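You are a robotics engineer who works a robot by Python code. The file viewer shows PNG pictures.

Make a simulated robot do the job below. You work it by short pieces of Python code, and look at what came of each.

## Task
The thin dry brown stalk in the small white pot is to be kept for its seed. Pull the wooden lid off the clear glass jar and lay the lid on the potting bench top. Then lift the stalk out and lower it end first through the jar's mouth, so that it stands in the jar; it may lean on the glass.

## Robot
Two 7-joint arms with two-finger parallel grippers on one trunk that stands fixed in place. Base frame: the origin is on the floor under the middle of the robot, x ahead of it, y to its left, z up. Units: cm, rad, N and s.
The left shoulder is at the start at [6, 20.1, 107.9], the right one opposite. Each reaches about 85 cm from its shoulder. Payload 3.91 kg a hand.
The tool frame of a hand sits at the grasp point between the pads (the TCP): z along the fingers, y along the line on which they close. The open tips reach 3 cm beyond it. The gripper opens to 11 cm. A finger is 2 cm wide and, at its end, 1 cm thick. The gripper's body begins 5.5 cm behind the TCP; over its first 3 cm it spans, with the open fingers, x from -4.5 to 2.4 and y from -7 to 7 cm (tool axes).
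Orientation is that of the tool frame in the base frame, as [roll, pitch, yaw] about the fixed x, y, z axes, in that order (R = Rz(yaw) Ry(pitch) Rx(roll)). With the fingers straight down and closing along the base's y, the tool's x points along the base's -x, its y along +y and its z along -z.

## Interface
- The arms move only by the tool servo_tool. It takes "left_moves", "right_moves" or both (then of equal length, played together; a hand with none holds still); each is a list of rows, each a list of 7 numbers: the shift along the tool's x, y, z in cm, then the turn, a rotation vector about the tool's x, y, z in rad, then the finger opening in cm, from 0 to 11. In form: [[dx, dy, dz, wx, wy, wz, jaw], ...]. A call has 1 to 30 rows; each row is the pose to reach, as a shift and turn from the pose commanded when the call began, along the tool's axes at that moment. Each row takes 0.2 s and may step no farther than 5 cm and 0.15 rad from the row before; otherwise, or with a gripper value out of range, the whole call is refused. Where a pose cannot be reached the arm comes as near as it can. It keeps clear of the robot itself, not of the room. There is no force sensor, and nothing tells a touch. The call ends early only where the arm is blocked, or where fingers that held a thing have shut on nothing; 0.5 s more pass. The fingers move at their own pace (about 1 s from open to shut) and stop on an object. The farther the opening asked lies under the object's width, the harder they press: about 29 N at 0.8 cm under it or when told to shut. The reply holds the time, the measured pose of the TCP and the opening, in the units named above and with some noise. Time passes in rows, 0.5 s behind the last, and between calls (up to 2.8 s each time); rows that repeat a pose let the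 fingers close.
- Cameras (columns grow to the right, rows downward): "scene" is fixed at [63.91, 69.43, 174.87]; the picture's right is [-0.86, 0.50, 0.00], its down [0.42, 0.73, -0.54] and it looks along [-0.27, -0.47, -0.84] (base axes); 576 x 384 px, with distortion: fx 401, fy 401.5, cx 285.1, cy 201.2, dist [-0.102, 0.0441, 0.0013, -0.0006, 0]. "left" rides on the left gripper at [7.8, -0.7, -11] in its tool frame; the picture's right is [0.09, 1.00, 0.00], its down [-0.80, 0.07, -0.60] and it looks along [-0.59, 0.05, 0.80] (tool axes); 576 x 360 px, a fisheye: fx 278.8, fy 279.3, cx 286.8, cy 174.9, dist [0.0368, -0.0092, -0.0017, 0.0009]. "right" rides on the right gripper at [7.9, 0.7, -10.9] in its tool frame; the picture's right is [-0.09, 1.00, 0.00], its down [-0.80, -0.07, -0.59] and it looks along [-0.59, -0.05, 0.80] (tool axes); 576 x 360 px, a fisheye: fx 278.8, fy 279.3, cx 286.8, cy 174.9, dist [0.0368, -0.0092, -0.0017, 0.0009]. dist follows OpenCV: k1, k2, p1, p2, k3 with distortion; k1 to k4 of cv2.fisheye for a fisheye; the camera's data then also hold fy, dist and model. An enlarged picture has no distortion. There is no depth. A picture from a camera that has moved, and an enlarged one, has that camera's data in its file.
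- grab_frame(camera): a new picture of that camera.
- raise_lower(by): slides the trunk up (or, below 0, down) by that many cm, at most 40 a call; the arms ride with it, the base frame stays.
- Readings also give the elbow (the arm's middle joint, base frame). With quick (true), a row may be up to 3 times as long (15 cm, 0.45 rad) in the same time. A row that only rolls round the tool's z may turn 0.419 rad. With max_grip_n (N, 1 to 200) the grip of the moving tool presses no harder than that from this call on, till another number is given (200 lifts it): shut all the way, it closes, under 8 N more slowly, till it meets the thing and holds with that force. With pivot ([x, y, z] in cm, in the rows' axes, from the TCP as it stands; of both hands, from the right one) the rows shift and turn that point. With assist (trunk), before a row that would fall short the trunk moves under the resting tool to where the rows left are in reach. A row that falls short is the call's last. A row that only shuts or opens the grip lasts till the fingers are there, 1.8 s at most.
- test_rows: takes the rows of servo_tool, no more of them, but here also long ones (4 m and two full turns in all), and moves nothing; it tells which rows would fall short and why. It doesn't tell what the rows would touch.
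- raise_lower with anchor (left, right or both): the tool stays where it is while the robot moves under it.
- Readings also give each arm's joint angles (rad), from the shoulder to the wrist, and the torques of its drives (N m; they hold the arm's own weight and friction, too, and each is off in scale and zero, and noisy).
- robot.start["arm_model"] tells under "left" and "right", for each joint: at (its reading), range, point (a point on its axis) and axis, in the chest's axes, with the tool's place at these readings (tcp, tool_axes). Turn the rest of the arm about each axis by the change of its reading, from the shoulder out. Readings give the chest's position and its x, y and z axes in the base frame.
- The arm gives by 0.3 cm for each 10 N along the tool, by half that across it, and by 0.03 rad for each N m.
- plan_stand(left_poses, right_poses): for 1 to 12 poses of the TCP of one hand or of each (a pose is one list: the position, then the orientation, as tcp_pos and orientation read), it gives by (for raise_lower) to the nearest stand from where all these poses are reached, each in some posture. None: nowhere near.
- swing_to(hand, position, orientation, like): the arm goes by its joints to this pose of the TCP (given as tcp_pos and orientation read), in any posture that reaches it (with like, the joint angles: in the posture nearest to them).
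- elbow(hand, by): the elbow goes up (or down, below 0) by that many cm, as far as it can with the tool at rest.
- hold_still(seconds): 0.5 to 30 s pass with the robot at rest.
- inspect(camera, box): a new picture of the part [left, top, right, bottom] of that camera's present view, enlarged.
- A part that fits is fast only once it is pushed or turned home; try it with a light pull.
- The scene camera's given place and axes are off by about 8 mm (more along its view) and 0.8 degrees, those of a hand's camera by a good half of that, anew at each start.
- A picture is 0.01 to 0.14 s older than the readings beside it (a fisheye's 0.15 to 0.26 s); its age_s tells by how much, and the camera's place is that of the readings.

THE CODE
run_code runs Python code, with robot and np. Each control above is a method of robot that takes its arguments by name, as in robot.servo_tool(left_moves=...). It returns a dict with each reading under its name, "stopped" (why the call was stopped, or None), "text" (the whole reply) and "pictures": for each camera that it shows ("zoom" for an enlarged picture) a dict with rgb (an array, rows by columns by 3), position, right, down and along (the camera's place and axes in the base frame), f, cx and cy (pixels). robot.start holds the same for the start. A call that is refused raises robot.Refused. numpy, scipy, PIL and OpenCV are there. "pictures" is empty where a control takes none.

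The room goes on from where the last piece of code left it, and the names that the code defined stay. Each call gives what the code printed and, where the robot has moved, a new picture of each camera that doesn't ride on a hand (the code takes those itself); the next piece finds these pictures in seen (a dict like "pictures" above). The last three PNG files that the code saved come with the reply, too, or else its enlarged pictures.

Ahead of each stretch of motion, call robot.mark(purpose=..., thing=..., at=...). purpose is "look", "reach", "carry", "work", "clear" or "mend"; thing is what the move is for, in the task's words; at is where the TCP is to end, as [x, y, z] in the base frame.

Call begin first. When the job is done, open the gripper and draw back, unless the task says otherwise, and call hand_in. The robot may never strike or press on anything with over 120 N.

Request:
begin()

```text
The code runs in /workdir/runs/start0.
t: 0.0
left_tcp_pos: [32.75, 40.63, 127.79]
left_orientation: [-3.141, -0.002, -3.141]
left_grip_width: 11.0
left_joint angles: [0.269, -0.059, 0.066, 1.26, -0.353, 1.85, -0.316]
left_joint torques: [-1.34, -5.75, 2.45, -5.67, -0.11, 0.03, -0.02]
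left_elbow: [4.09, 31.27, 139.81]
right_tcp_pos: [37.03, 7.13, 123.52]
right_orientation: [-3.141, -0.002, -3.141]
right_grip_width: 11.02
right_joint angles: [-0.813, 0.559, 0.12, 1.143, -0.274, 1.723, 0.922]
right_joint torques: [-2.53, -13.91, 1.34, -7.95, 0.18, 0.24, -0.03]
right_elbow: [18.44, -17.73, 139.28]
trunk travel left (down, up): [-52.3, 6.7]
chest position: [0.22, 0.06, 107.79]
chest axes: [[1.0, 0.0, -0.0012], [0.0, 1.0, -0.001], [0.0012, 0.001, 1.0]]
at 0 s; pictures: scene
```

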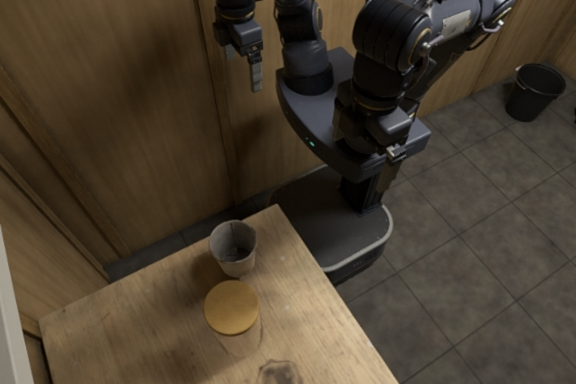

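```python
from PIL import Image
import cv2
print(robot.start.keys())
print(robot.start['arm_model'])
def save(p,name,scale=1):
    im=Image.fromarray(np.asarray(p['rgb']).astype(np.uint8))
    if scale!=1: im=im.resize((int(im.width*scale),int(im.height*scale)),Image.BICUBIC)
    im.save(name)
def info(p): return {k:v for k,v in p.items() if k!='rgb'}
s=robot.grab_frame(camera='scene')['pictures']['scene']; print(info(s))
l=robot.grab_frame(camera='left')['pictures']['left']; print(info(l))
r=robot.grab_frame(camera='right')['pictures']['right']; print(info(r))
z=robot.inspect(camera='scene',box=[160,200,340,384])['pictures']['zoom']; print(info(z), z['rgb'].shape)
save(l,'l.png',2);save(r,'r.png',2);save(z,'z.png')
```

```text
dict_keys(['stopped', 'text', 't', 'left_tcp_pos', 'left_orientation', 'left_grip_width', 'left_joint angles', 'left_joint torques', 'left_elbow', 'right_tcp_pos', 'right_orientation', 'right_grip_width', 'right_joint angles', 'right_joint torques', 'right_elbow', 'trunk travel left (down, up)', 'chest position', 'chest axes', 'pictures', 'arm_model'])
{'left': {'at': [0.26843, -0.05934, 0.06632, 1.2596, -0.35291, 1.8504, -0.3159], 'range': [[-2.25147, 2.25147], [-1.46608, 2.05949], [-2.56563, 2.56563], [0.03491, 2.6529], [-2.86234, 2.86234], [-2.00713, 2.00713], [-3.00197, 3.00197]], 'point': [[5.89, 14.53, -15.07], [5.87, 20.03, 0.05], [5.28, 23.34, 9.62], [3.9, 31.07, 31.94], [13.01, 34.05, 34.71], [32.39, 40.38, 40.6], [32.4, 40.38, 33.6]], 'axis': [[-0.0011, 0.3419, 0.9397], [-0.2648, 0.9061, -0.33], [0.0584, -0.3265, -0.9434], [-0.2004, 0.9219, -0.3315], [-0.9132, -0.2983, -0.2777], [-0.3107, 0.9505, 0.0005], [-0.0015, -0.001, 1.0]], 'slides': [False, False, False, False, False, False, False], 'tcp': [32.42, 40.4, 20.1], 'tool_axes': [[-1.0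, 0.0001, -0.0015], [0.0001, 1.0, 0.0011], [0.0015, 0.001, -1.0]]}, 'right': {'at': [-0.81315, 0.5592, 0.1206, 1.14371, -0.27349, 1.72229, 0.92171], 'range': [[-2.25147, 2.25147], [-1.46608, 2.05949], [-2.56563, 2.56563], [0.03491, 2.6529], [-2.86234, 2.86234], [-2.00713, 2.00713], [-3.00197, 3.00197]], 'point': [[5.89, -14.72, -15.1], [5.87, -20.25, 0.01], [9.55, -19.54, 9.43], [18.15, -17.87, 31.41], [24.12, -10.01, 32.93], [36.8, 6.68, 36.17], [36.8, 6.7, 29.17]], 'axis': [[0.0011, 0.3439, -0.939], [-0.7267, 0.6453, 0.2354], [0.3634, 0.0704, 0.929], [-0.7916, 0.5491, 0.2681], [0.5976, 0.7871, 0.1525], [-0.7966, 0.6046, 0.0011], [0.0, 0.002, -1.0]], 'slides': [False, False, False, False, False, False, False], 'tcp': [36.8, 6.72, 15.67], 'tool_axes': [[-1.0, 0.0002, 0.0], [0.0002, 1.0, 0.0019], [0.0, 0.002, -1.0]]}}
{'position': array([ 63.91,  69.43, 174.87]), 'right': array([-0.8636,  0.5042,  0.    ]), 'down': array([ 0.4234,  0.7253, -0.5428]), 'along': array([-0.2737, -0.4688, -0.8398]), 'f': 401.0, 'cx': 285.1, 'cy': 201.2, 'fy': 401.5, 'dist': array([-0.102 ,  0.0441,  0.0013, -0.0006,  0.    ]), 'model': 'radial', 'age_s': 0.041}
{'position': array([ 25.01,  39.94, 138.82]), 'right': array([-8.730e-02,  9.962e-01,  2.000e-04]), 'down': array([0.8012, 0.0701, 0.5943]), 'along': array([ 0.592 ,  0.0521, -0.8043]), 'f': 278.8, 'cx': 286.8, 'cy': 174.9, 'fy': 279.3, 'dist': array([ 0.0368, -0.0092, -0.0017,  0.0009]), 'model': 'fisheye', 'age_s': 0.216}
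{'position': array([ 29.35,   7.72, 134.41]), 'right': array([ 8.870e-02,  9.961e-01, -6.000e-04]), 'down': array([ 0.8024, -0.071 ,  0.5925]), 'along': array([ 0.5902, -0.053 , -0.8055]), 'f': 278.8, 'cx': 286.8, 'cy': 174.9, 'fy': 279.3, 'dist': array([ 0.0368, -0.0092, -0.0017,  0.0009]), 'model': 'fisheye', 'age_s': 0.24}
{'position': array([ 63.91,  69.43, 174.87]), 'right': array([-0.8636,  0.5042,  0.    ]), 'down': array([ 0.4234,  0.7253, -0.5428]), 'along': array([-0.2737, -0.4688, -0.8398]), 'f': 816.5, 'cx': 361.5, 'cy': 2.5, 'age_s': 0.041} (384, 576, 3)
at 0 s; pictures: l.png, r.png, z.png
```

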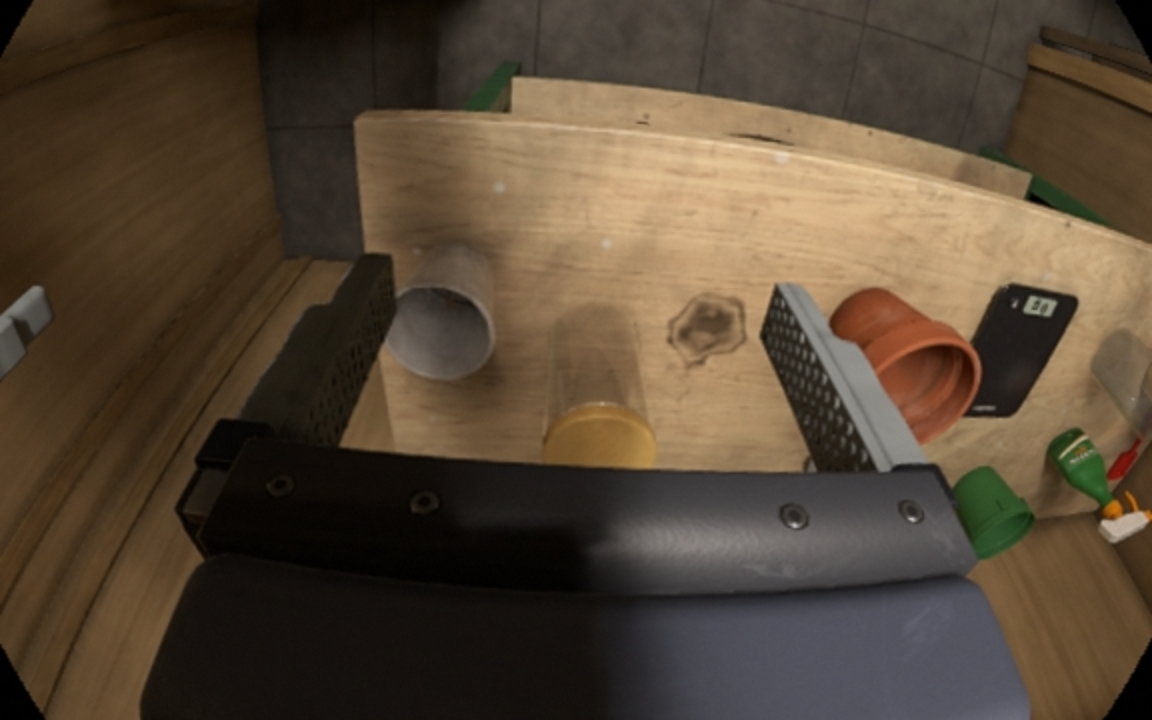

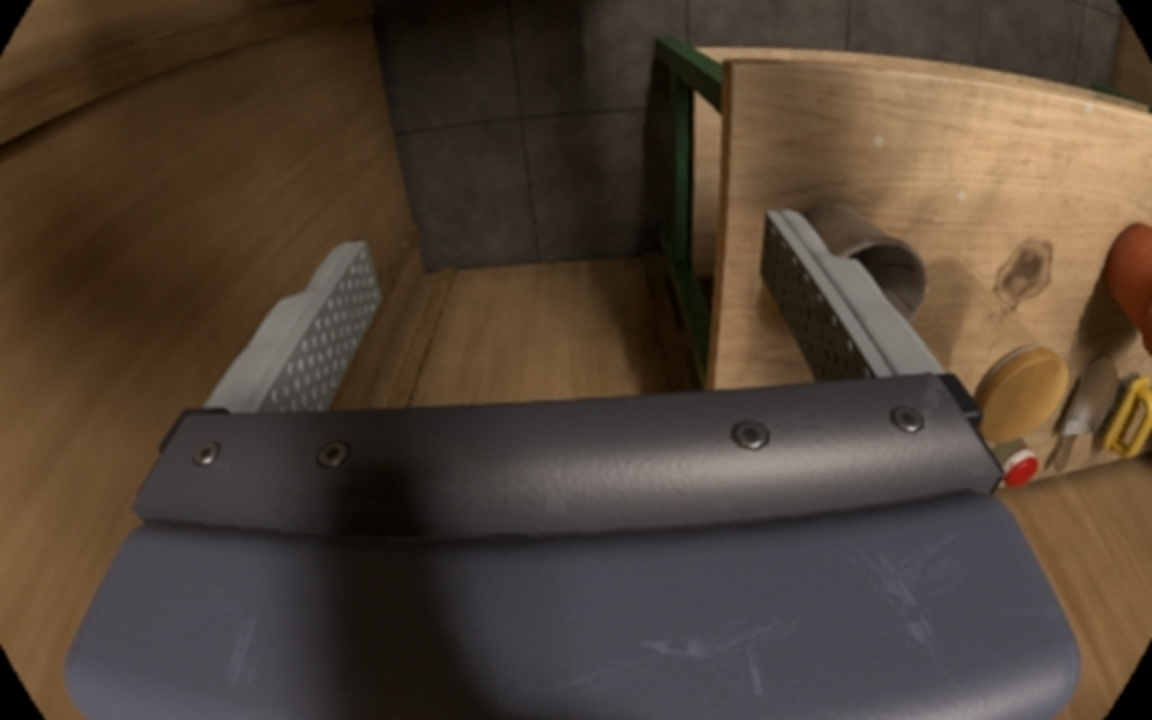

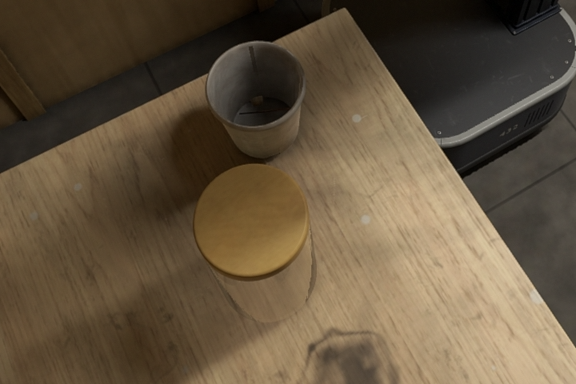

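```python
z1=robot.inspect(camera='scene',box=[186,212,282,276])['pictures']['zoom']; print(info(z1), z1['rgb'].shape)
z2=robot.inspect(camera='left',box=[165,118,280,195])['pictures']['zoom']; print(info(z2), z2['rgb'].shape)
z3=robot.inspect(camera='right',box=[385,95,490,165])['pictures']['zoom']; print(info(z3), z3['rgb'].shape)
save(z1,'z1.png',2);save(z2,'z2.png',2);save(z3,'z3.png',2)
```

```text
{'position': array([ 63.91,  69.43, 174.87]), 'right': array([-0.8636,  0.5042,  0.    ]), 'down': array([ 0.4234,  0.7253, -0.5428]), 'along': array([-0.2737, -0.4688, -0.8398]), 'f': 2386.2, 'cx': 594.5, 'cy': -64.4, 'age_s': 0.041} (384, 576, 3)
{'position': array([ 25.01,  39.94, 138.82]), 'right': array([-8.730e-02,  9.962e-01,  2.000e-04]), 'down': array([0.8012, 0.0701, 0.5943]), 'along': array([ 0.592 ,  0.0521, -0.8043]), 'f': 1293.6, 'cx': 607.5, 'cy': 380.1, 'age_s': 0.216} (576, 576, 3)
{'position': array([ 29.35,   7.72, 134.41]), 'right': array([ 8.870e-02,  9.961e-01, -6.000e-04]), 'down': array([ 0.8024, -0.071 ,  0.5925]), 'along': array([ 0.5902, -0.053 , -0.8055]), 'f': 1077.1, 'cx': -394.1, 'cy': 498.0, 'age_s': 0.24} (576, 576, 3)
at 0 s; pictures: z1.png, z2.png, z3.png
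```

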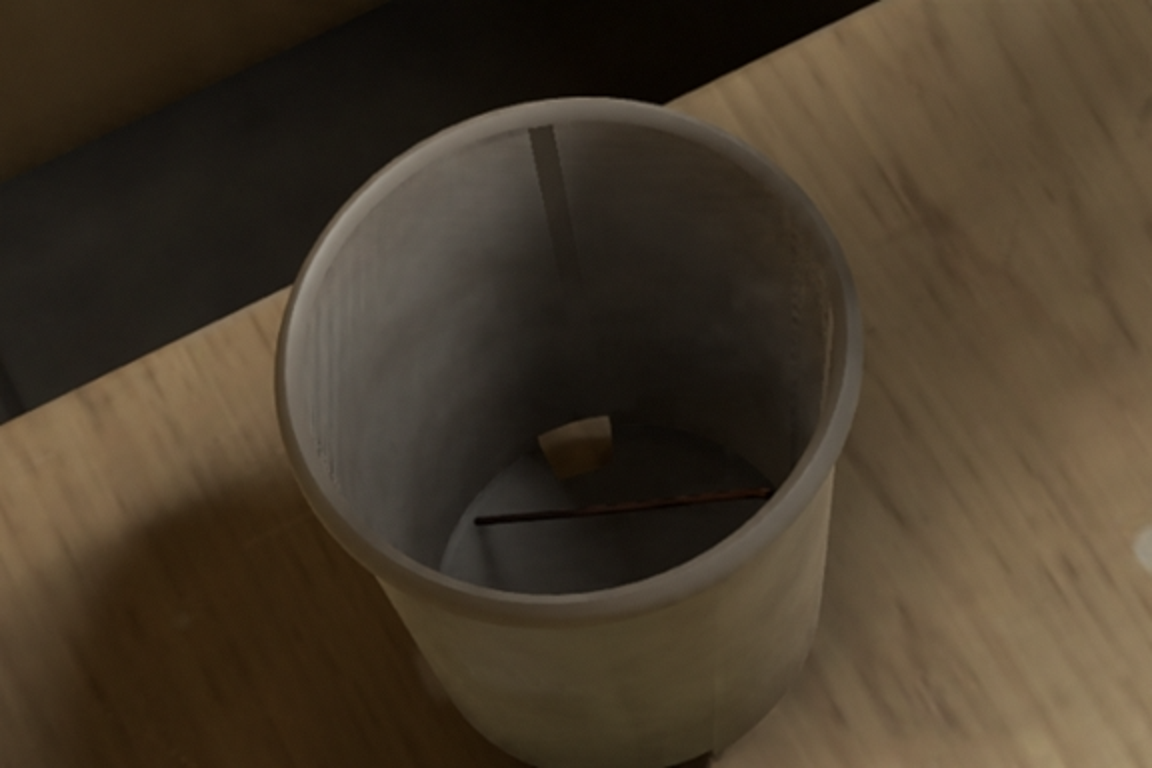

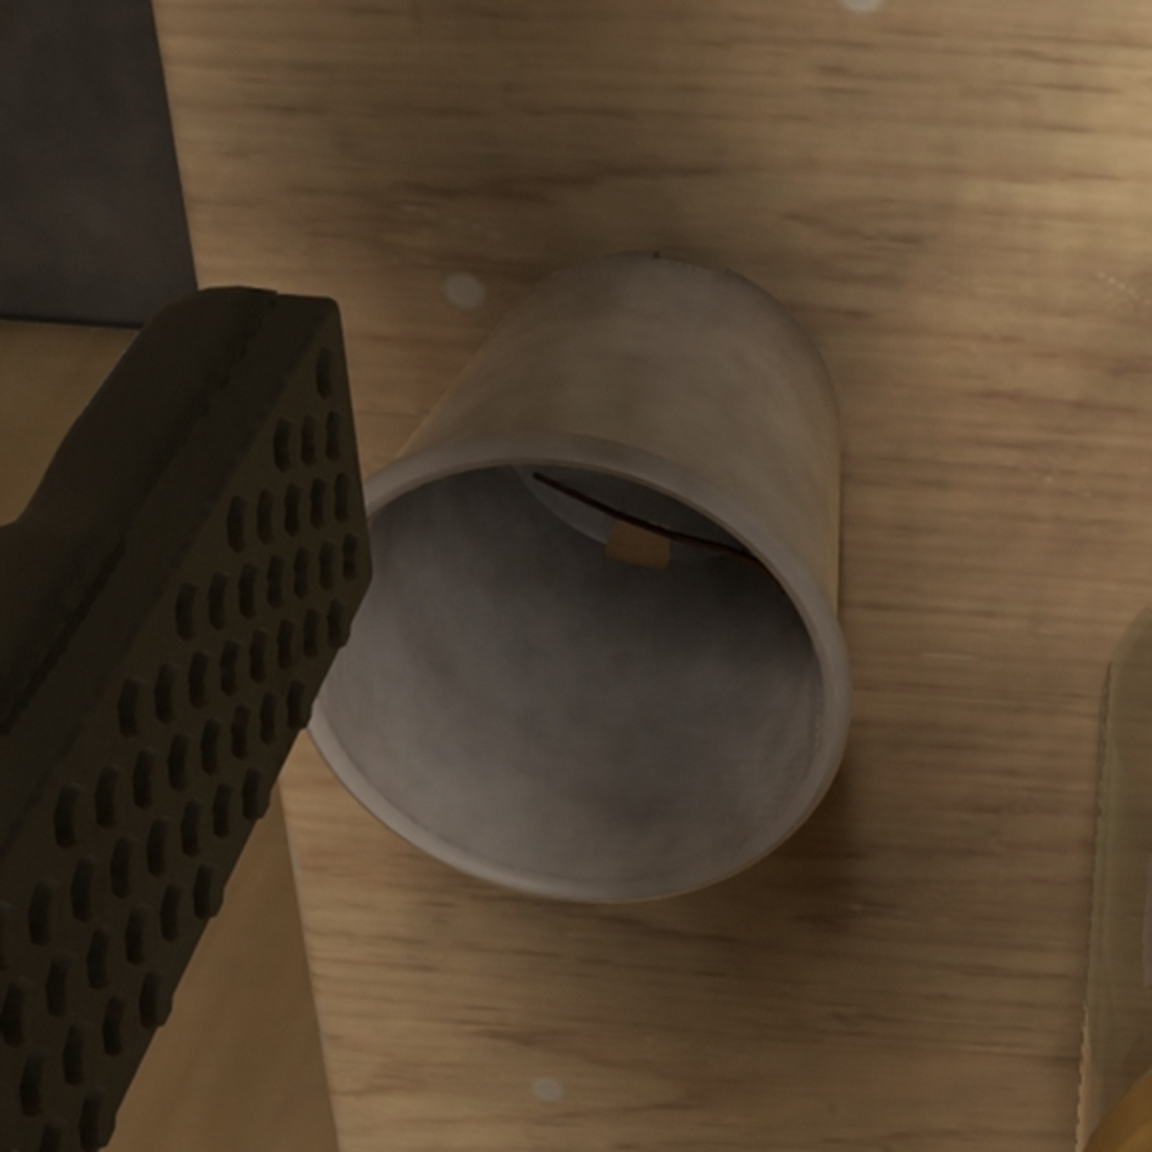

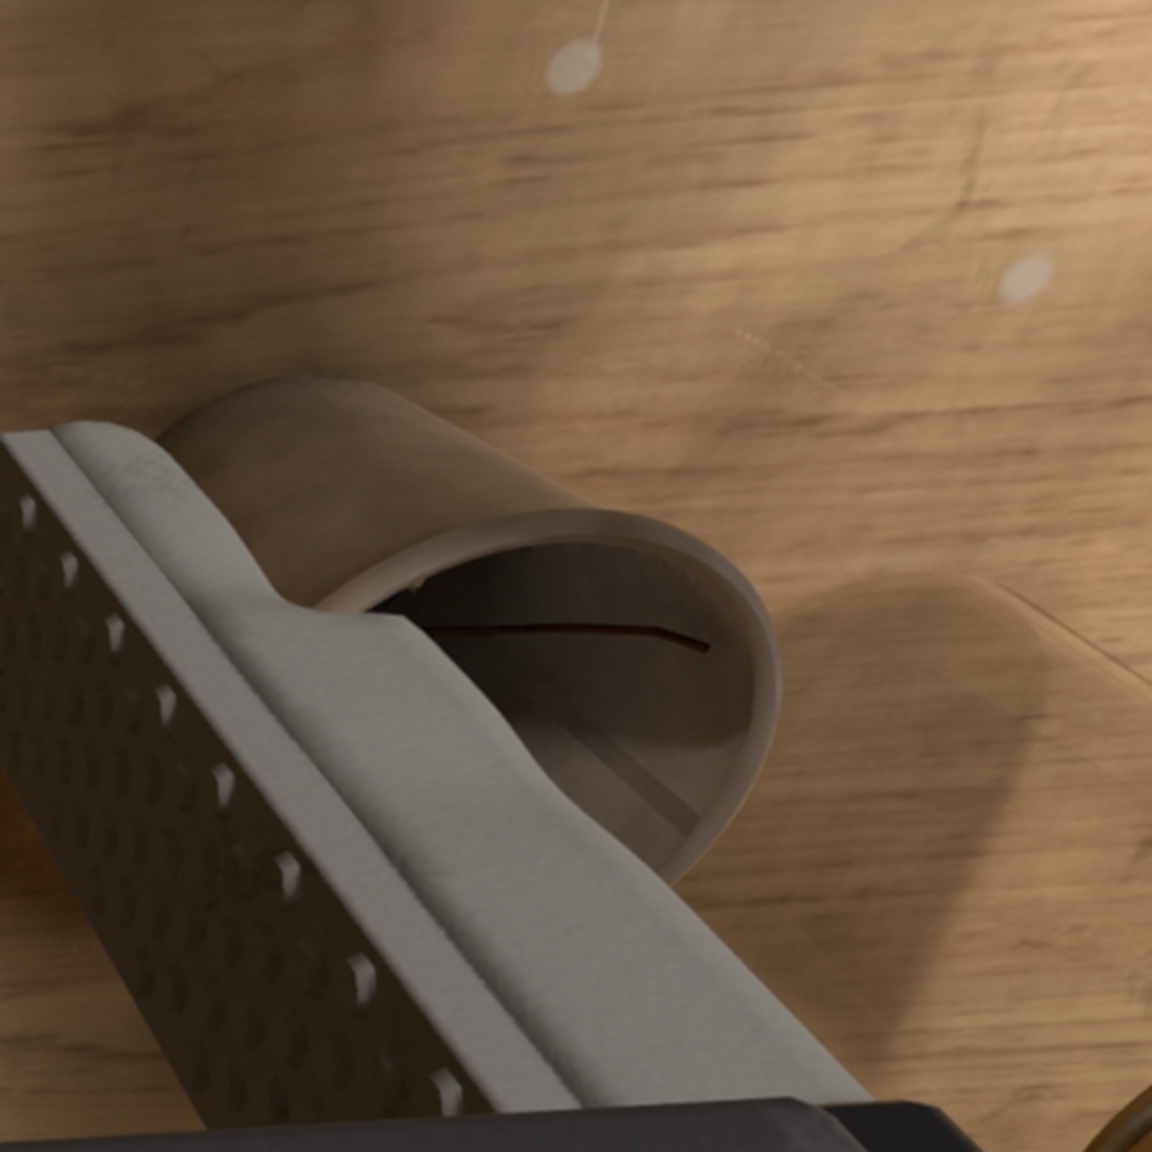

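```python
def ray(p,u,v):
    m=p.get('model')
    fx=p['f'];fy=p.get('fy',fx)
    K=np.array([[fx,0,p['cx']],[0,fy,p['cy']],[0,0,1.]])
    pt=np.array([[[u,v]]],float)
    if m=='fisheye': x,y=cv2.fisheye.undistortPoints(pt,K,np.array(p['dist']))[0,0]
    elif m=='radial': x,y=cv2.undistortPoints(pt,K,np.array(p['dist']))[0,0]
    else: x,y=(u-p['cx'])/fx,(v-p['cy'])/fy
    d=x*np.array(p['right'])+y*np.array(p['down'])+np.array(p['along'])
    return np.array(p['position'],float),d/np.linalg.norm(d)
def proj(p,P):
    P=np.atleast_2d(np.array(P,float))-p['position']
    c=np.stack([P@p['right'],P@p['down'],P@p['along']],1)
    m=p.get('model');fx=p['f'];fy=p.get('fy',fx)
    K=np.array([[fx,0,p['cx']],[0,fy,p['cy']],[0,0,1.]])
    if m=='fisheye': return cv2.fisheye.projectPoints(c[None],np.zeros(3),np.zeros(3),K,np.array(p['dist']))[0][0]
    if m=='radial': return cv2.projectPoints(c,np.zeros(3),np.zeros(3),K,np.array(p['dist']))[0][:,0]
    return np.stack([c[:,0]/c[:,2]*fx+p['cx'],c[:,1]/c[:,2]*fy+p['cy']],1)
def tri(rays):
    A=np.zeros((3,3));b=np.zeros(3)
    for o,d in rays:
        M=np.eye(3)-np.outer(d,d);A+=M;b+=M@o
    P=np.linalg.solve(A,b)
    return P.round(2),[round(float(np.linalg.norm(np.cross(P-o,d))),2) for o,d in rays]
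def onz(r,z): o,d=r; return o+d*(z-o[2])/d[2]
def R2(p,u,v): return ray(p,(u+.5)/2-.5,(v+.5)/2-.5)
print('dot1',tri([ray(z,357,118),R2(l,499,188),R2(z3,575,66)]))
print('dot2',tri([ray(z,365,219),R2(l,606,244),R2(z3,1026,278)]))
print('corner',tri([ray(z,346,8),R2(l,357,114),R2(r,729,61)]))
print('stalk low',tri([R2(z1,477,521),R2(z2,535,476)]))
j1=robot.inspect(camera='scene',box=[166,270,304,362])['pictures']['zoom']
j2=robot.inspect(camera='left',box=[250,140,350,240])['pictures']['zoom']
j3=robot.inspect(camera='right',box=[450,125,550,245])['pictures']['zoom']
save(j1,'z1.png',2);save(j2,'z2.png',2);save(j3,'z3.png',2)
```

```text
dot1 (array([43.52, 34.41, 87.52]), [0.49, 0.47, 0.93])
dot2 (array([48.75, 45.32, 87.6 ]), [0.56, 0.35, 0.87])
corner (array([36.74, 19.99, 86.39]), [0.53, 0.5, 0.99])
stalk low (array([55.64, 27.26, 88.28]), [0.04, 0.04])
at 0 s; pictures: z1.png, z2.png, z3.png
```

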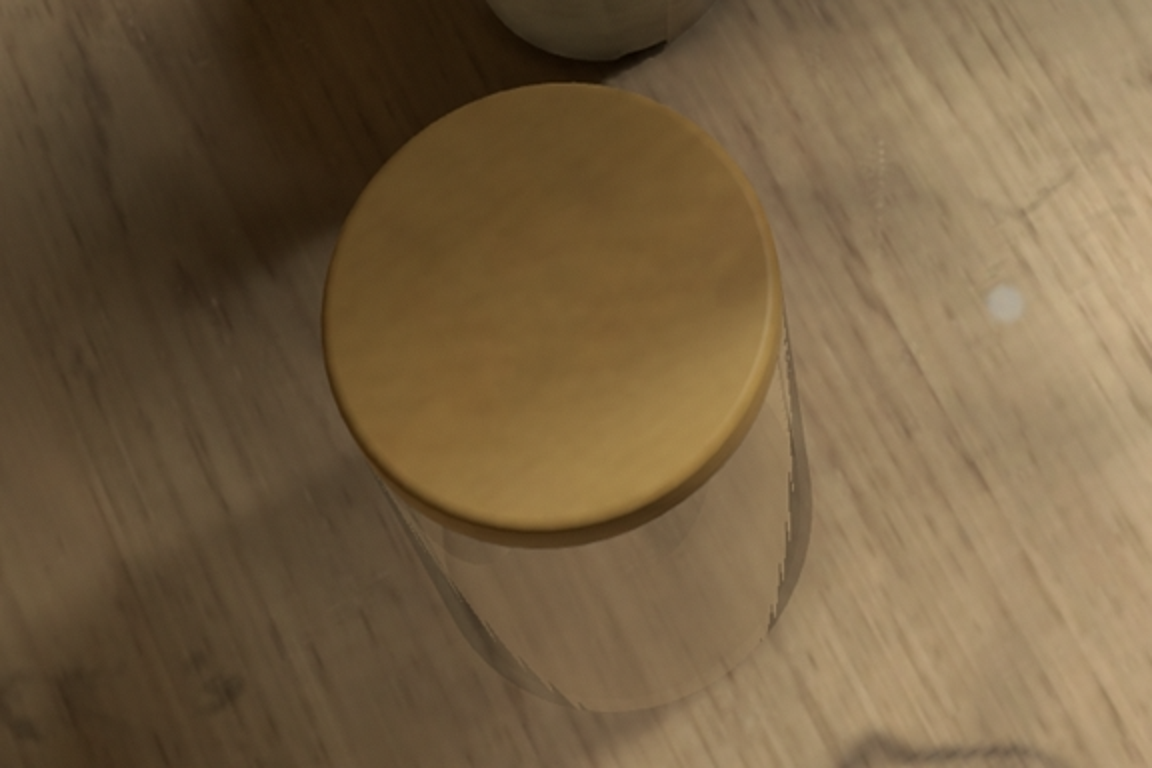

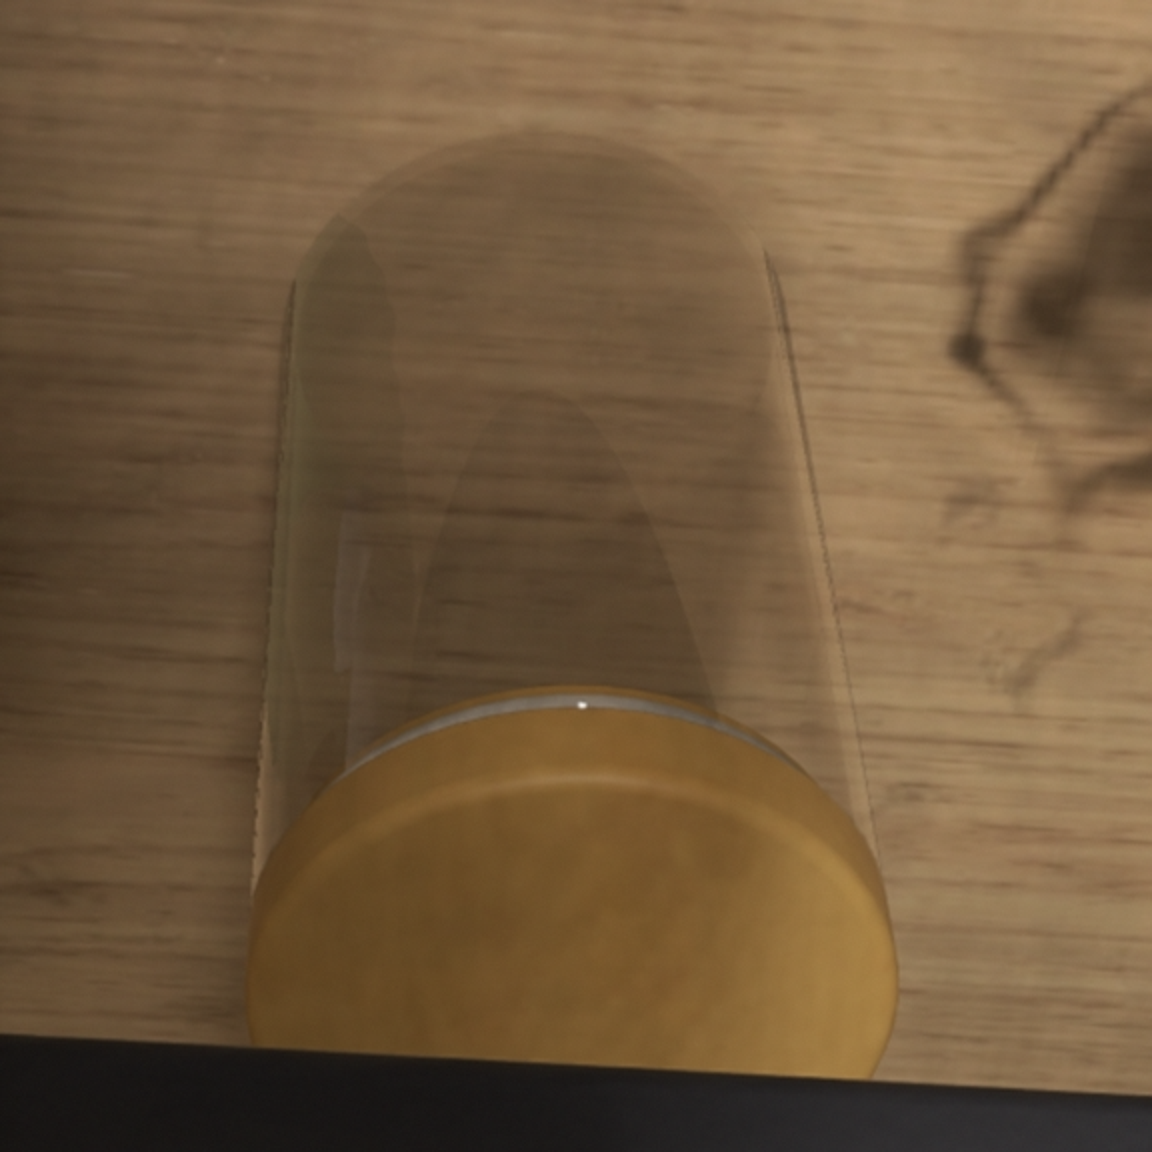

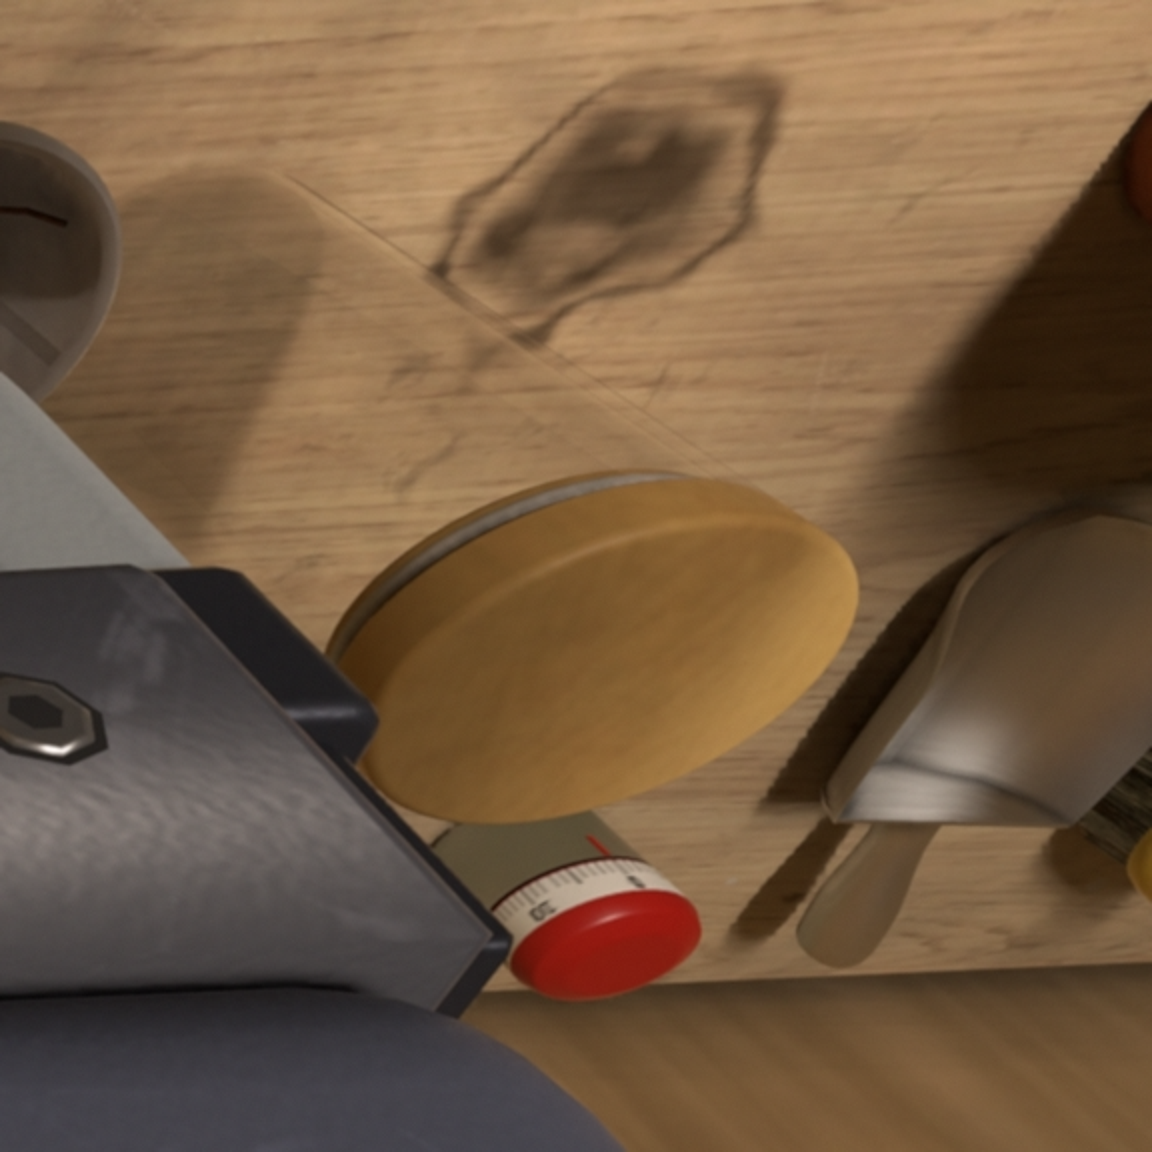

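```python
from scipy.spatial.transform import Rotation as Rot
from scipy.optimize import least_squares
S_a=robot.inspect(camera='scene',box=[190,200,400,384])['pictures']['zoom']
S_b=robot.inspect(camera='scene',box=[30,240,246,384])['pictures']['zoom']
S_c=robot.inspect(camera='scene',box=[240,280,396,384])['pictures']['zoom']
S_d=robot.inspect(camera='scene',box=[200,195,356,299])['pictures']['zoom']
L_a=robot.inspect(camera='left',box=[170,45,330,205])['pictures']['zoom']
L_b=robot.inspect(camera='left',box=[270,55,430,235])['pictures']['zoom']
R_a=robot.inspect(camera='right',box=[350,20,480,150])['pictures']['zoom']
R_b=robot.inspect(camera='right',box=[440,30,570,170])['pictures']['zoom']
def ortho(p,zz,x0=30,x1=90,y0=15,y1=75,res=0.075):
    xs=np.arange(x0,x1,res);ys=np.arange(y0,y1,res)
    X,Y=np.meshgrid(xs,ys,indexing='ij')
    uv=proj(p,np.stack([X.ravel(),Y.ravel(),np.full(X.size,zz)],1)).reshape(*X.shape,2).astype(np.float32)
    return cv2.remap(np.asarray(p['rgb']).astype(np.uint8),uv[...,0],uv[...,1],cv2.INTER_CUBIC)
def mos(ps,zz,**k):
    out=None
    for p in ps:
        o=ortho(p,zz,**k)
        if out is None: out=o
        else:
            m=cv2.erode((o.sum(2)>0).astype(np.uint8),np.ones((9,9)))>0; out[m]=o[m]
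    return out
oS=mos([s,S_a,S_b,S_c,S_d],87.3);oL=mos([l,L_a,L_b],87.3);oR=mos([r,R_b,R_a,j3],87.3)
Image.fromarray(oS).save('z1.png');Image.fromarray(oL).save('z2.png');Image.fromarray(oR).save('z3.png')
```

```text
at 0 s; pictures: z1.png, z2.png, z3.png
```

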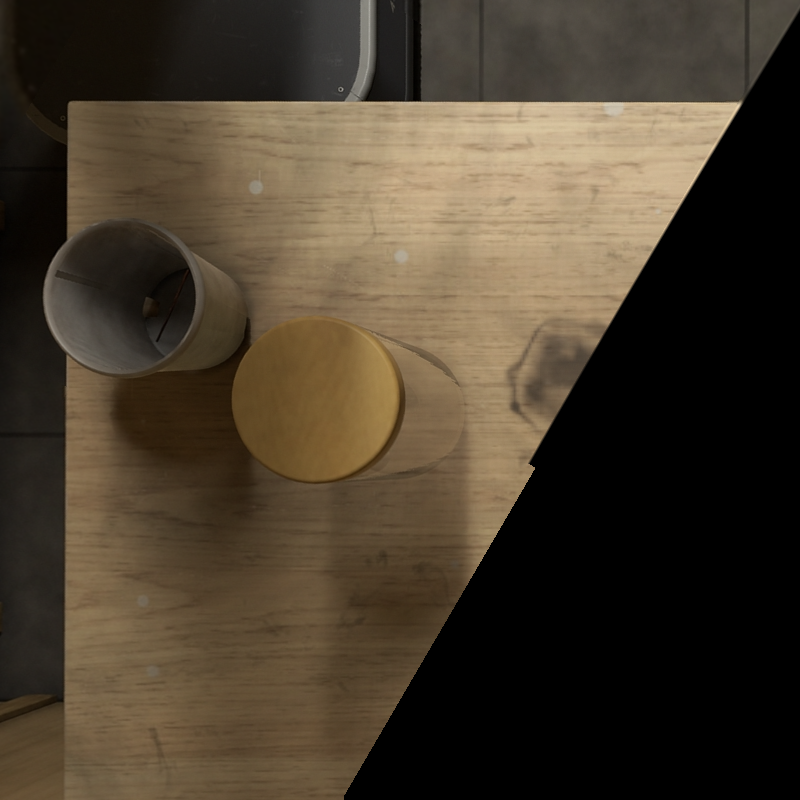

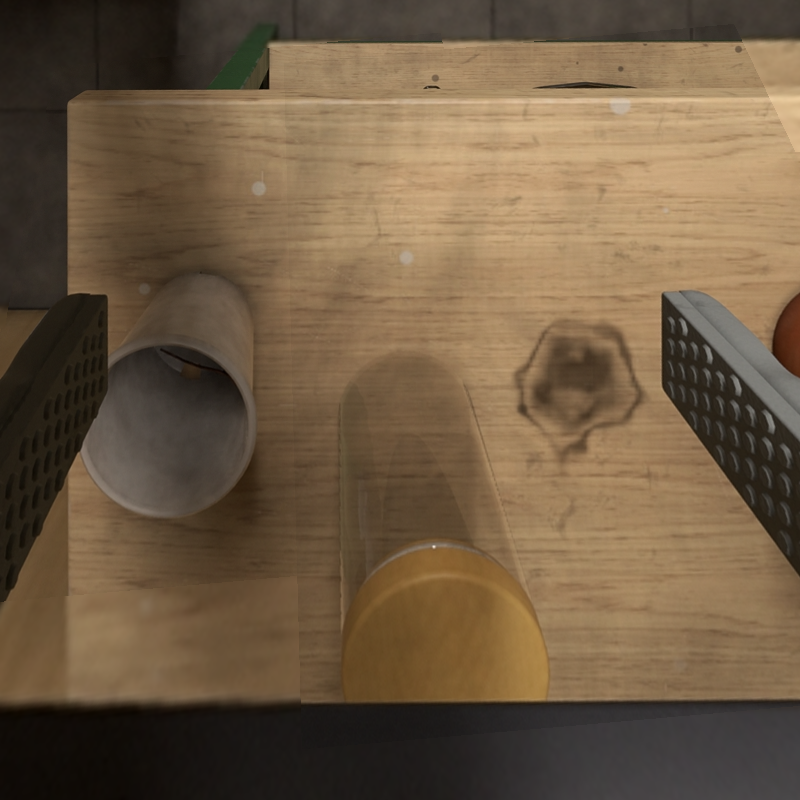

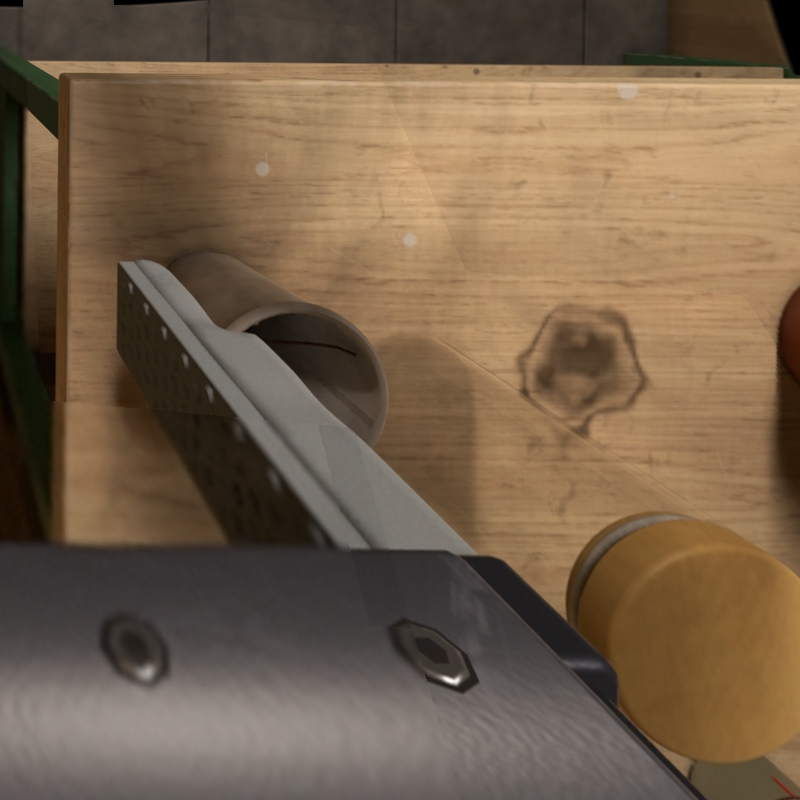

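```python
def Rof(o): return Rot.from_euler('xyz',o).as_matrix()
st=robot.grab_frame(camera='left'); print(st.keys())
for h,p in (('left',l),('right',r)):
    T=np.array(robot.start[h+'_tcp_pos']);Rm=Rof(robot.start[h+'_orientation'])
    print(h, 'cam in tool',Rm.T@(p['position']-T), Rm.T@p['right'],Rm.T@p['down'],Rm.T@p['along'])
    for y in (-5.5,5.5):
        for x in (1,-1):
            print(h,x,y,(proj(p,T+Rm@np.array([x,y,3]))*2+.5).round(1))
FL1=robot.inspect(camera='left',box=[110,115,220,225])['pictures']['zoom']
FL2=robot.inspect(camera='left',box=[360,130,470,240])['pictures']['zoom']
FR1=robot.inspect(camera='right',box=[100,105,210,215])['pictures']['zoom']
FR2=robot.inspect(camera='right',box=[365,90,475,200])['pictures']['zoom']
Image.fromarray(np.hstack([FL1['rgb'],FL2['rgb']])).resize((1728,864),Image.BICUBIC).save('z1.png')
Image.fromarray(np.hstack([FR1['rgb'],FR2['rgb']])).resize((1728,864),Image.BICUBIC).save('z2.png')
```

```text
dict_keys(['stopped', 'text', 'taken', 'pictures'])
left cam in tool [  7.76245208  -0.6919404  -11.01408899] [ 8.67098098e-02  9.96251373e-01 -6.17012576e-04] [-0.8000512   0.06927198 -0.59594245] [-0.59363819  0.0522251   0.80308352]
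left 1 -5.5 [[383.7 234.3]]
left -1 -5.5 [[389.7 294.6]]
left 1 5.5 [[765.  264.1]]
left -1 5.5 [[748.2 320.8]]
right cam in tool [  7.70141361   0.58810649 -10.87496939] [-8.92913480e-02  9.96047332e-01 -1.68892756e-04] [-0.80117118 -0.07182762 -0.59406106] [-0.5917783  -0.05287308  0.80434953]
right 1 -5.5 [[384.9 265.8]]
right -1 -5.5 [[401.9 323.1]]
right 1 5.5 [[769.7 235.1]]
right -1 5.5 [[763.6 295.9]]
at 0 s; pictures: z1.png, z2.png
```

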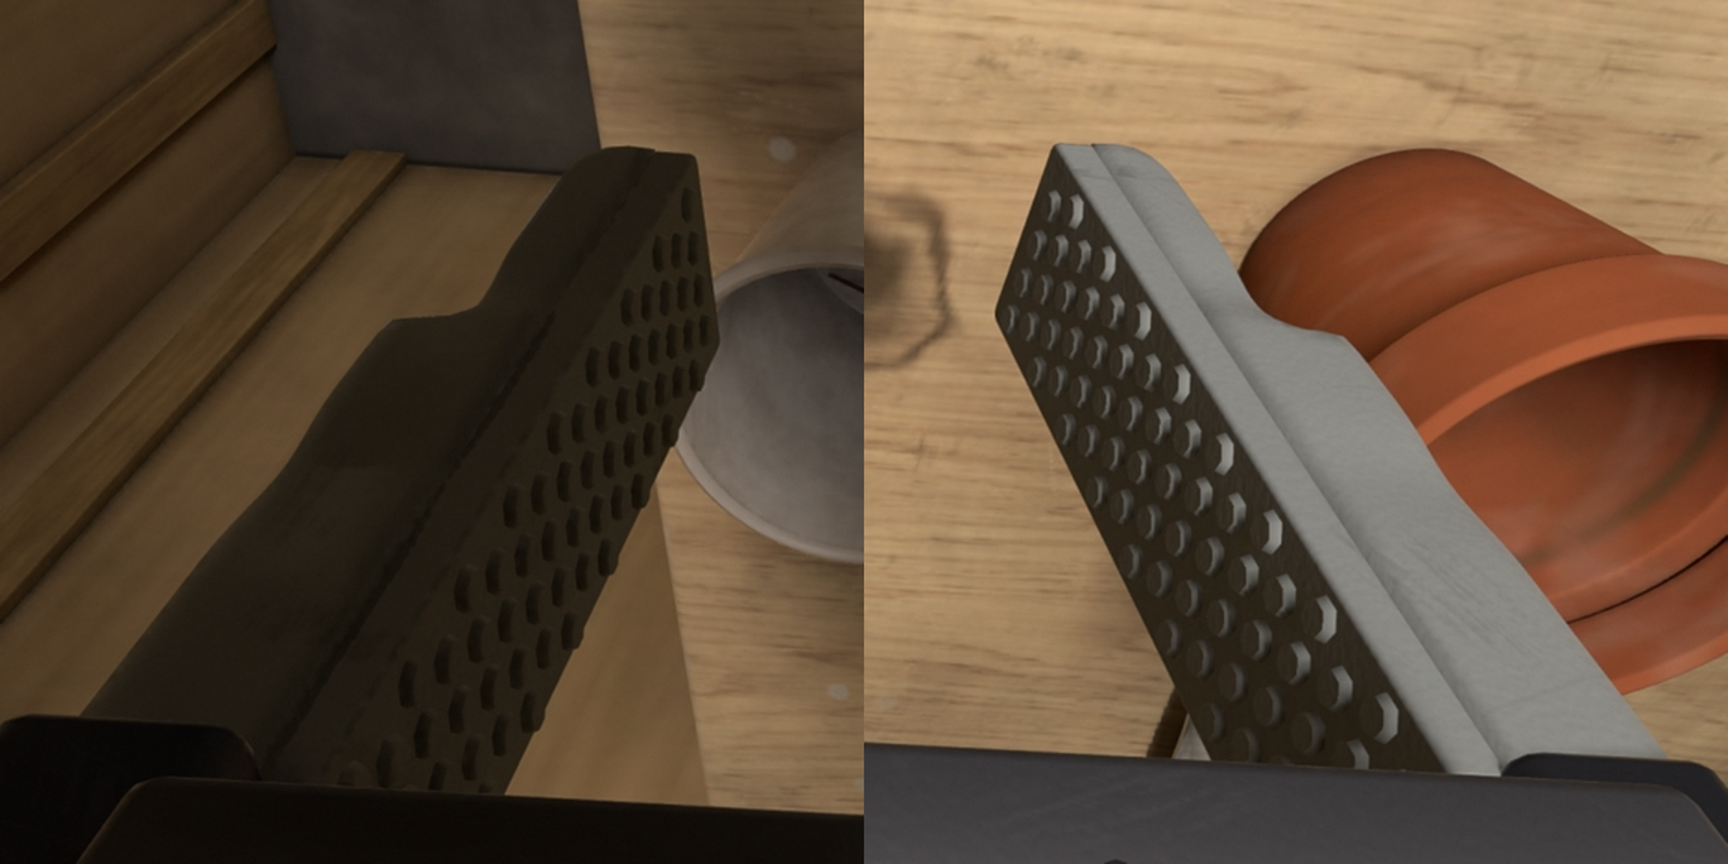

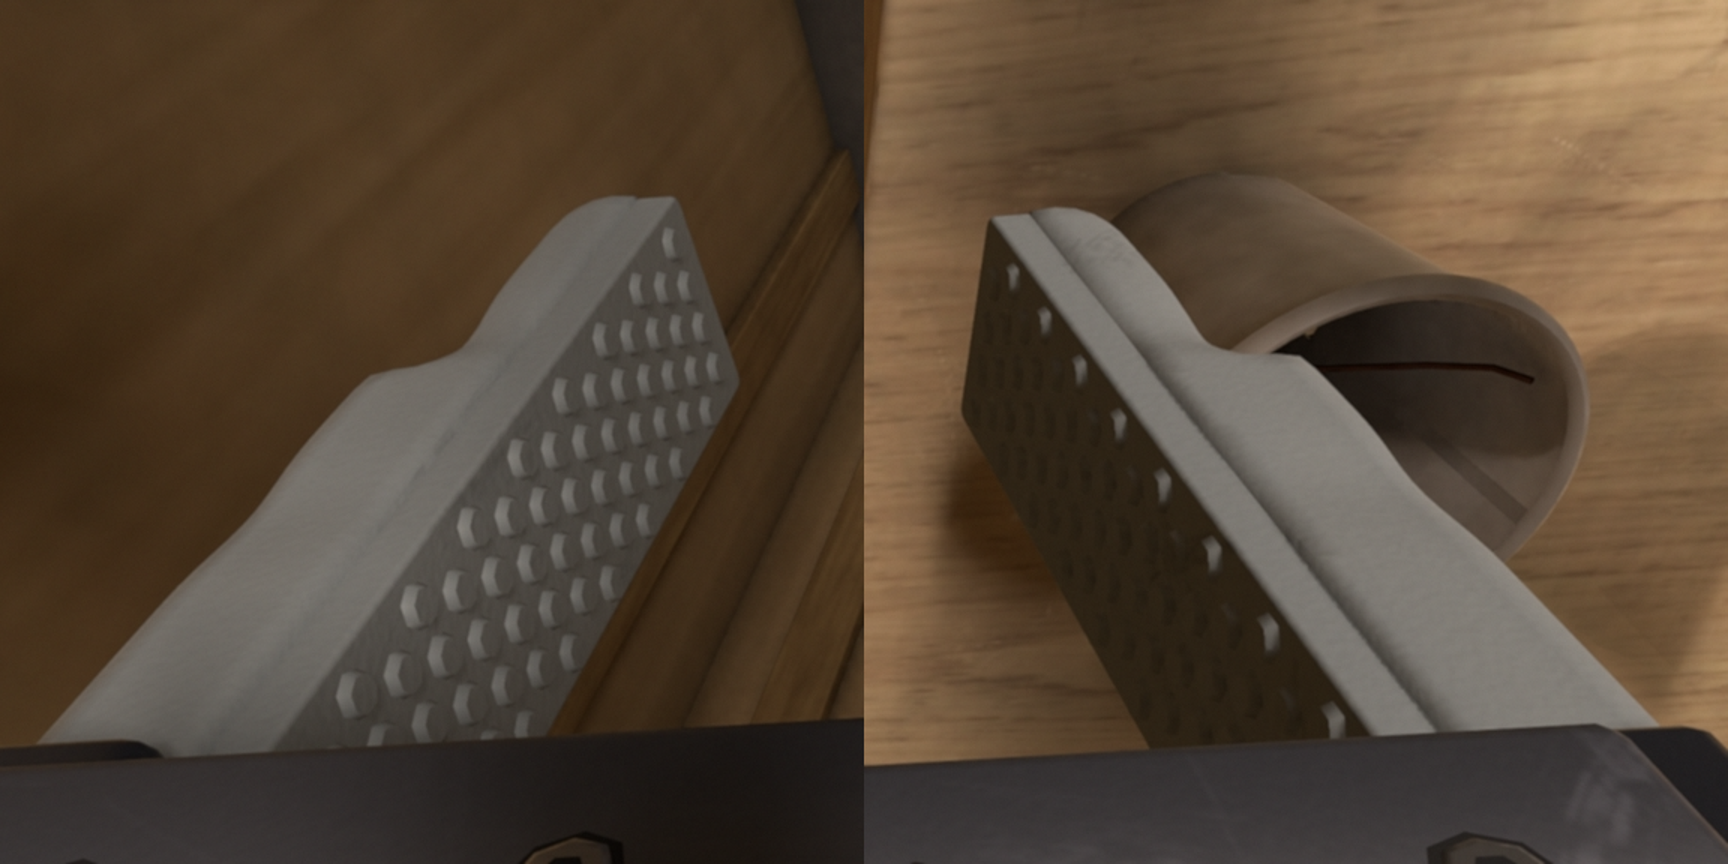

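```python
def hp(o):
    g=cv2.cvtColor(o,cv2.COLOR_RGB2GRAY).astype(np.float32)+5
    return np.log(cv2.GaussianBlur(g,(0,0),1.2))-np.log(cv2.GaussianBlur(g,(0,0),8))
def match(A,B,u,v,guess=(0,0),w=22,sr=12):
    t=A[v-w:v+w+1,u-w:u+w+1];u2,v2=u+guess[0],v+guess[1]
    b=B[v2-w-sr:v2+w+sr+1,u2-w-sr:u2+w+sr+1]
    m=cv2.matchTemplate(b,t,cv2.TM_CCOEFF_NORMED);_,mx,_,(i,j)=cv2.minMaxLoc(m)
    if not(0<i<2*sr and 0<j<2*sr): return None,0
    di=.5*(m[j,i-1]-m[j,i+1])/(m[j,i-1]-2*m[j,i]+m[j,i+1]);dj=.5*(m[j-1,i]-m[j+1,i])/(m[j-1,i]-2*m[j,i]+m[j+1,i])
    return (u2+i-sr+di,v2+j-sr+dj),mx
hS,hL,hR=hp(oS),hp(oL),hp(oR)
def o2w(u,v,zz=87.3): return np.array([30+v*.075,15+u*.075,zz])
def camR(p):
    M=np.stack([p['right'],p['down'],p['along']],1);U,_,V=np.linalg.svd(M);return U@V
def obs_w(name,p,P):
    d=camR(p).T@(P-p['position']);return (name,np.array(p['position']),camR(p),d/np.linalg.norm(d))
def obs_px(name,p,u,v,sc=1):
    o,d=ray(p,(u+.5)/sc-.5,(v+.5)/sc-.5);return (name,o,camR(p),camR(p).T@d)
tp=[]
for (u,v) in [(259,188),(406,258),(540,350),(548,395),(600,200),(665,210),(378,222),(150,150),(130,200),(330,150),(470,160),(540,160),(520,260),(320,270),(620,135),(620,400),(575,450),(680,150),(570,515),(280,520),(150,555),(650,470)]:
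    a,ma=match(hL,hS,u,v,(-4,0));b,mb=match(hL,hR,u,v,(4,-17))
    ob=[obs_w('left',l,o2w(u,v))]
    if ma>.65: ob.append(obs_w('scene',s,o2w(*a)))
    if mb>.65: ob.append(obs_w('right',r,o2w(*b)))
    print((u,v),None if a is None else np.round(np.array(a)-(u,v),1),round(ma,2),None if b is None else np.round(np.array(b)-(u,v),1),round(mb,2))
    if len(ob)>1: tp.append(ob)
MT={'left':(np.array([7.8,-.69,-11.0]),None),'right':(np.array([7.87,.69,-10.92]),None)}
for h,sg,tilt in (('left',1,.5962),('right',-1,.5945)):
    c5,s5=np.cos(np.radians(5)),np.sin(np.radians(5))*sg;ct=np.sqrt(1-tilt**2)
    MT[h]=(MT[h][0],np.array([[s5,c5,0],[-ct*c5,ct*s5,-tilt],[-tilt*c5,tilt*s5,ct]]).T)
def cd(p,u,v,sc): return obs_px('',p,u,v,sc)[3]
tips={'left':[((1,-1),cd(FL1,696,155,1.5)),((-1,-1),cd(FL1,719,345,1.5)),((1,1),cd(FL2,1055-864,144,1.5)),((-1,1),cd(FL2,995-864,316,1.5))],
'right':[((1,-1),cd(FR1,675,197,1.5)),((-1,-1),cd(FR1,739,383,1.5)),((1,1),cd(FR2,990-864,218,1.5)),((-1,1),cd(FR2,961-864,412,1.5))]}
edges={'left':[((1,1),cd(FL2,1430-864,772,1.5)),((-1,1),cd(FL2,1212-864,760,1.5)),((-1,-1),cd(FL1,507,795,1.5))],
'right':[((1,-1),cd(FR1,275,750,1.5)),((-1,-1),cd(FR1,551,735,1.5)),((1,1),cd(FR2,1375-864,737,1.5)),((-1,1),cd(FR2,1152-864,748,1.5))]}
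screws={'left':[cd(l,u,v,2) for u,v in [(280,486),(424,502),(794,517),(911,511)]],'right':[cd(r,u,v,2) for u,v in [(206,453),(333,454),(751,435),(907,419)]]}
IDX={'scene':0,'left':6,'right':12}
def cray(x,ob):
    n,o,Rc,d=ob;i=IDX[n]
    return o+Rc@x[i:i+3], Rc@Rot.from_rotvec(x[i+3:i+6]).apply(d)
freepts=[]
def resid(x):
    out=[x[0:3]/np.array([.6,.6,1.]),x[3:6]/.011,x[6:9]/.4,x[9:12]/.008,x[12:15]/.4,x[15:18]/.008]
    zt=x[18];fw,fy,fz=x[19:22];sx,sy1,sy2,sz=x[22:26]
    out.append([(fw-1.05)/.1,(fy-5.55)/.06,(fz-3)/.1])
    for ob in tp:
        rs=[cray(x,o) for o in ob];P=np.array([onz(q,zt) for q in rs])
        out.append(((P-P.mean(0))[:,:2]/.06).ravel())
    for ob in freepts:
        rs=[cray(x,o) for o in ob]
        A=sum(np.eye(3)-np.outer(d,d) for o,d in rs);b=sum((np.eye(3)-np.outer(d,d))@o for o,d in rs);P=np.linalg.solve(A,b)
        for o,d in rs: out.append(np.cross(P-o,d)/.06)
    for h in ('left','right'):
        for (a,b),d in tips[h]:
            o,dd=cray(x,(h,MT[h][0],MT[h][1],d));out.append(np.cross(np.array([a*fw,b*fy,fz])-o,dd)/.03)
        for (a,b),d in edges[h]:
            o,dd=cray(x,(h,MT[h][0],MT[h][1],d));n=np.cross(dd,[0,0,1]);n/=np.linalg.norm(n);out.append([n@(np.array([a*fw,b*fy,fz])-o)/.05])
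        for y,d in zip((-sy1,-sy2,sy2,sy1),screws[h]):
            o,dd=cray(x,(h,MT[h][0],MT[h][1],d));out.append(np.cross(np.array([sx,y,sz])-o,dd)/.03)
    return np.concatenate([np.ravel(o) for o in out])
x0=np.r_[np.zeros(18),87.3,1,5.55,3,2.4,5,2.5,-6.5]
sol=least_squares(resid,x0,loss='soft_l1');X=sol.x
np.set_printoptions(precision=3,suppress=True,linewidth=150)
print(X[:6],X[6:12],X[12:18],X[18:],sol.cost,len(sol.fun),sep='\n')
print(np.sqrt(np.diag(np.linalg.inv(sol.jac.T@sol.jac))))
```

```text
(259, 188) [-2.7 -1.4] 0.98 [  3.9 -19.5] 0.98
(406, 258) [-5.  -1.2] 0.98 [  3.4 -17.5] 0.97
(540, 350) [-7.7 -1.7] 0.99 [  3.3 -15.5] 0.99
(548, 395) [-10.1  -5.5] 0.61 [  2.4 -15.7] 0.99
(600, 200) [-7.   0.7] 0.95 [  5.6 -15. ] 0.99
(665, 210) None 0 [  6.1 -14.1] 0.99
(378, 222) [-4.7 -1.1] 0.98 [  3.8 -17.8] 0.99
(150, 150) [-0.7 -1.3] 0.97 [  3.9 -20.9] 0.98
(130, 200) [-1.3 -2.1] 0.87 [  3.5 -21.2] 0.98
(330, 150) [-3.4 -0.2] 0.98 [  4.5 -18.6] 0.97
(470, 160) [-5.4  0.6] 0.95 [  5.  -16.8] 0.99
(540, 160) [-5.8  0.9] 0.96 [  5.7 -16. ] 0.99
(520, 260) [-6.3 -0.7] 0.94 [  3.8 -16.1] 0.98
(320, 270) [-4.1 -2.1] 0.98 [  2.9 -18.7] 0.97
(620, 135) [-6.6  1.9] 0.93 [  6.9 -15. ] 0.99
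(620, 400) None 0 [  3.4 -14.5] 0.99
(575, 450) None 0 [  2.2 -15.3] 0.92
(680, 150) [-15.5   2.2] 0.71 [  7.4 -14. ] 0.99
(570, 515) None 0 [  0.2 -15.6] 0.98
(280, 520) [-5.7 -5.3] 0.91 [-6.5 -6. ] 0.2
(150, 555) [-4.5 -6.7] 0.95 [ -4.  -24.6] 0.19
(650, 470) None 0 [  1.5 -14.1] 0.97
[ 0.02  -0.315  0.006  0.003  0.005 -0.005]
[-0.331 -0.515 -0.046 -0.001 -0.     0.004]
[ 0.245  0.605  0.701 -0.006  0.001 -0.008]
[88.015  0.962  5.556  2.99   2.342  4.573  2.512 -6.35 ]
17.83926716604041
192
[0.445 0.444 0.299 0.004 0.004 0.003 0.037 0.072 0.168 0.002 0.002 0.002 0.021 0.072 0.162 0.002 0.001 0.001 0.251 0.015 0.054 0.098 0.094 0.094
 0.053 0.15 ]
at 0 s; pictures: none, as the robot has not moved
```

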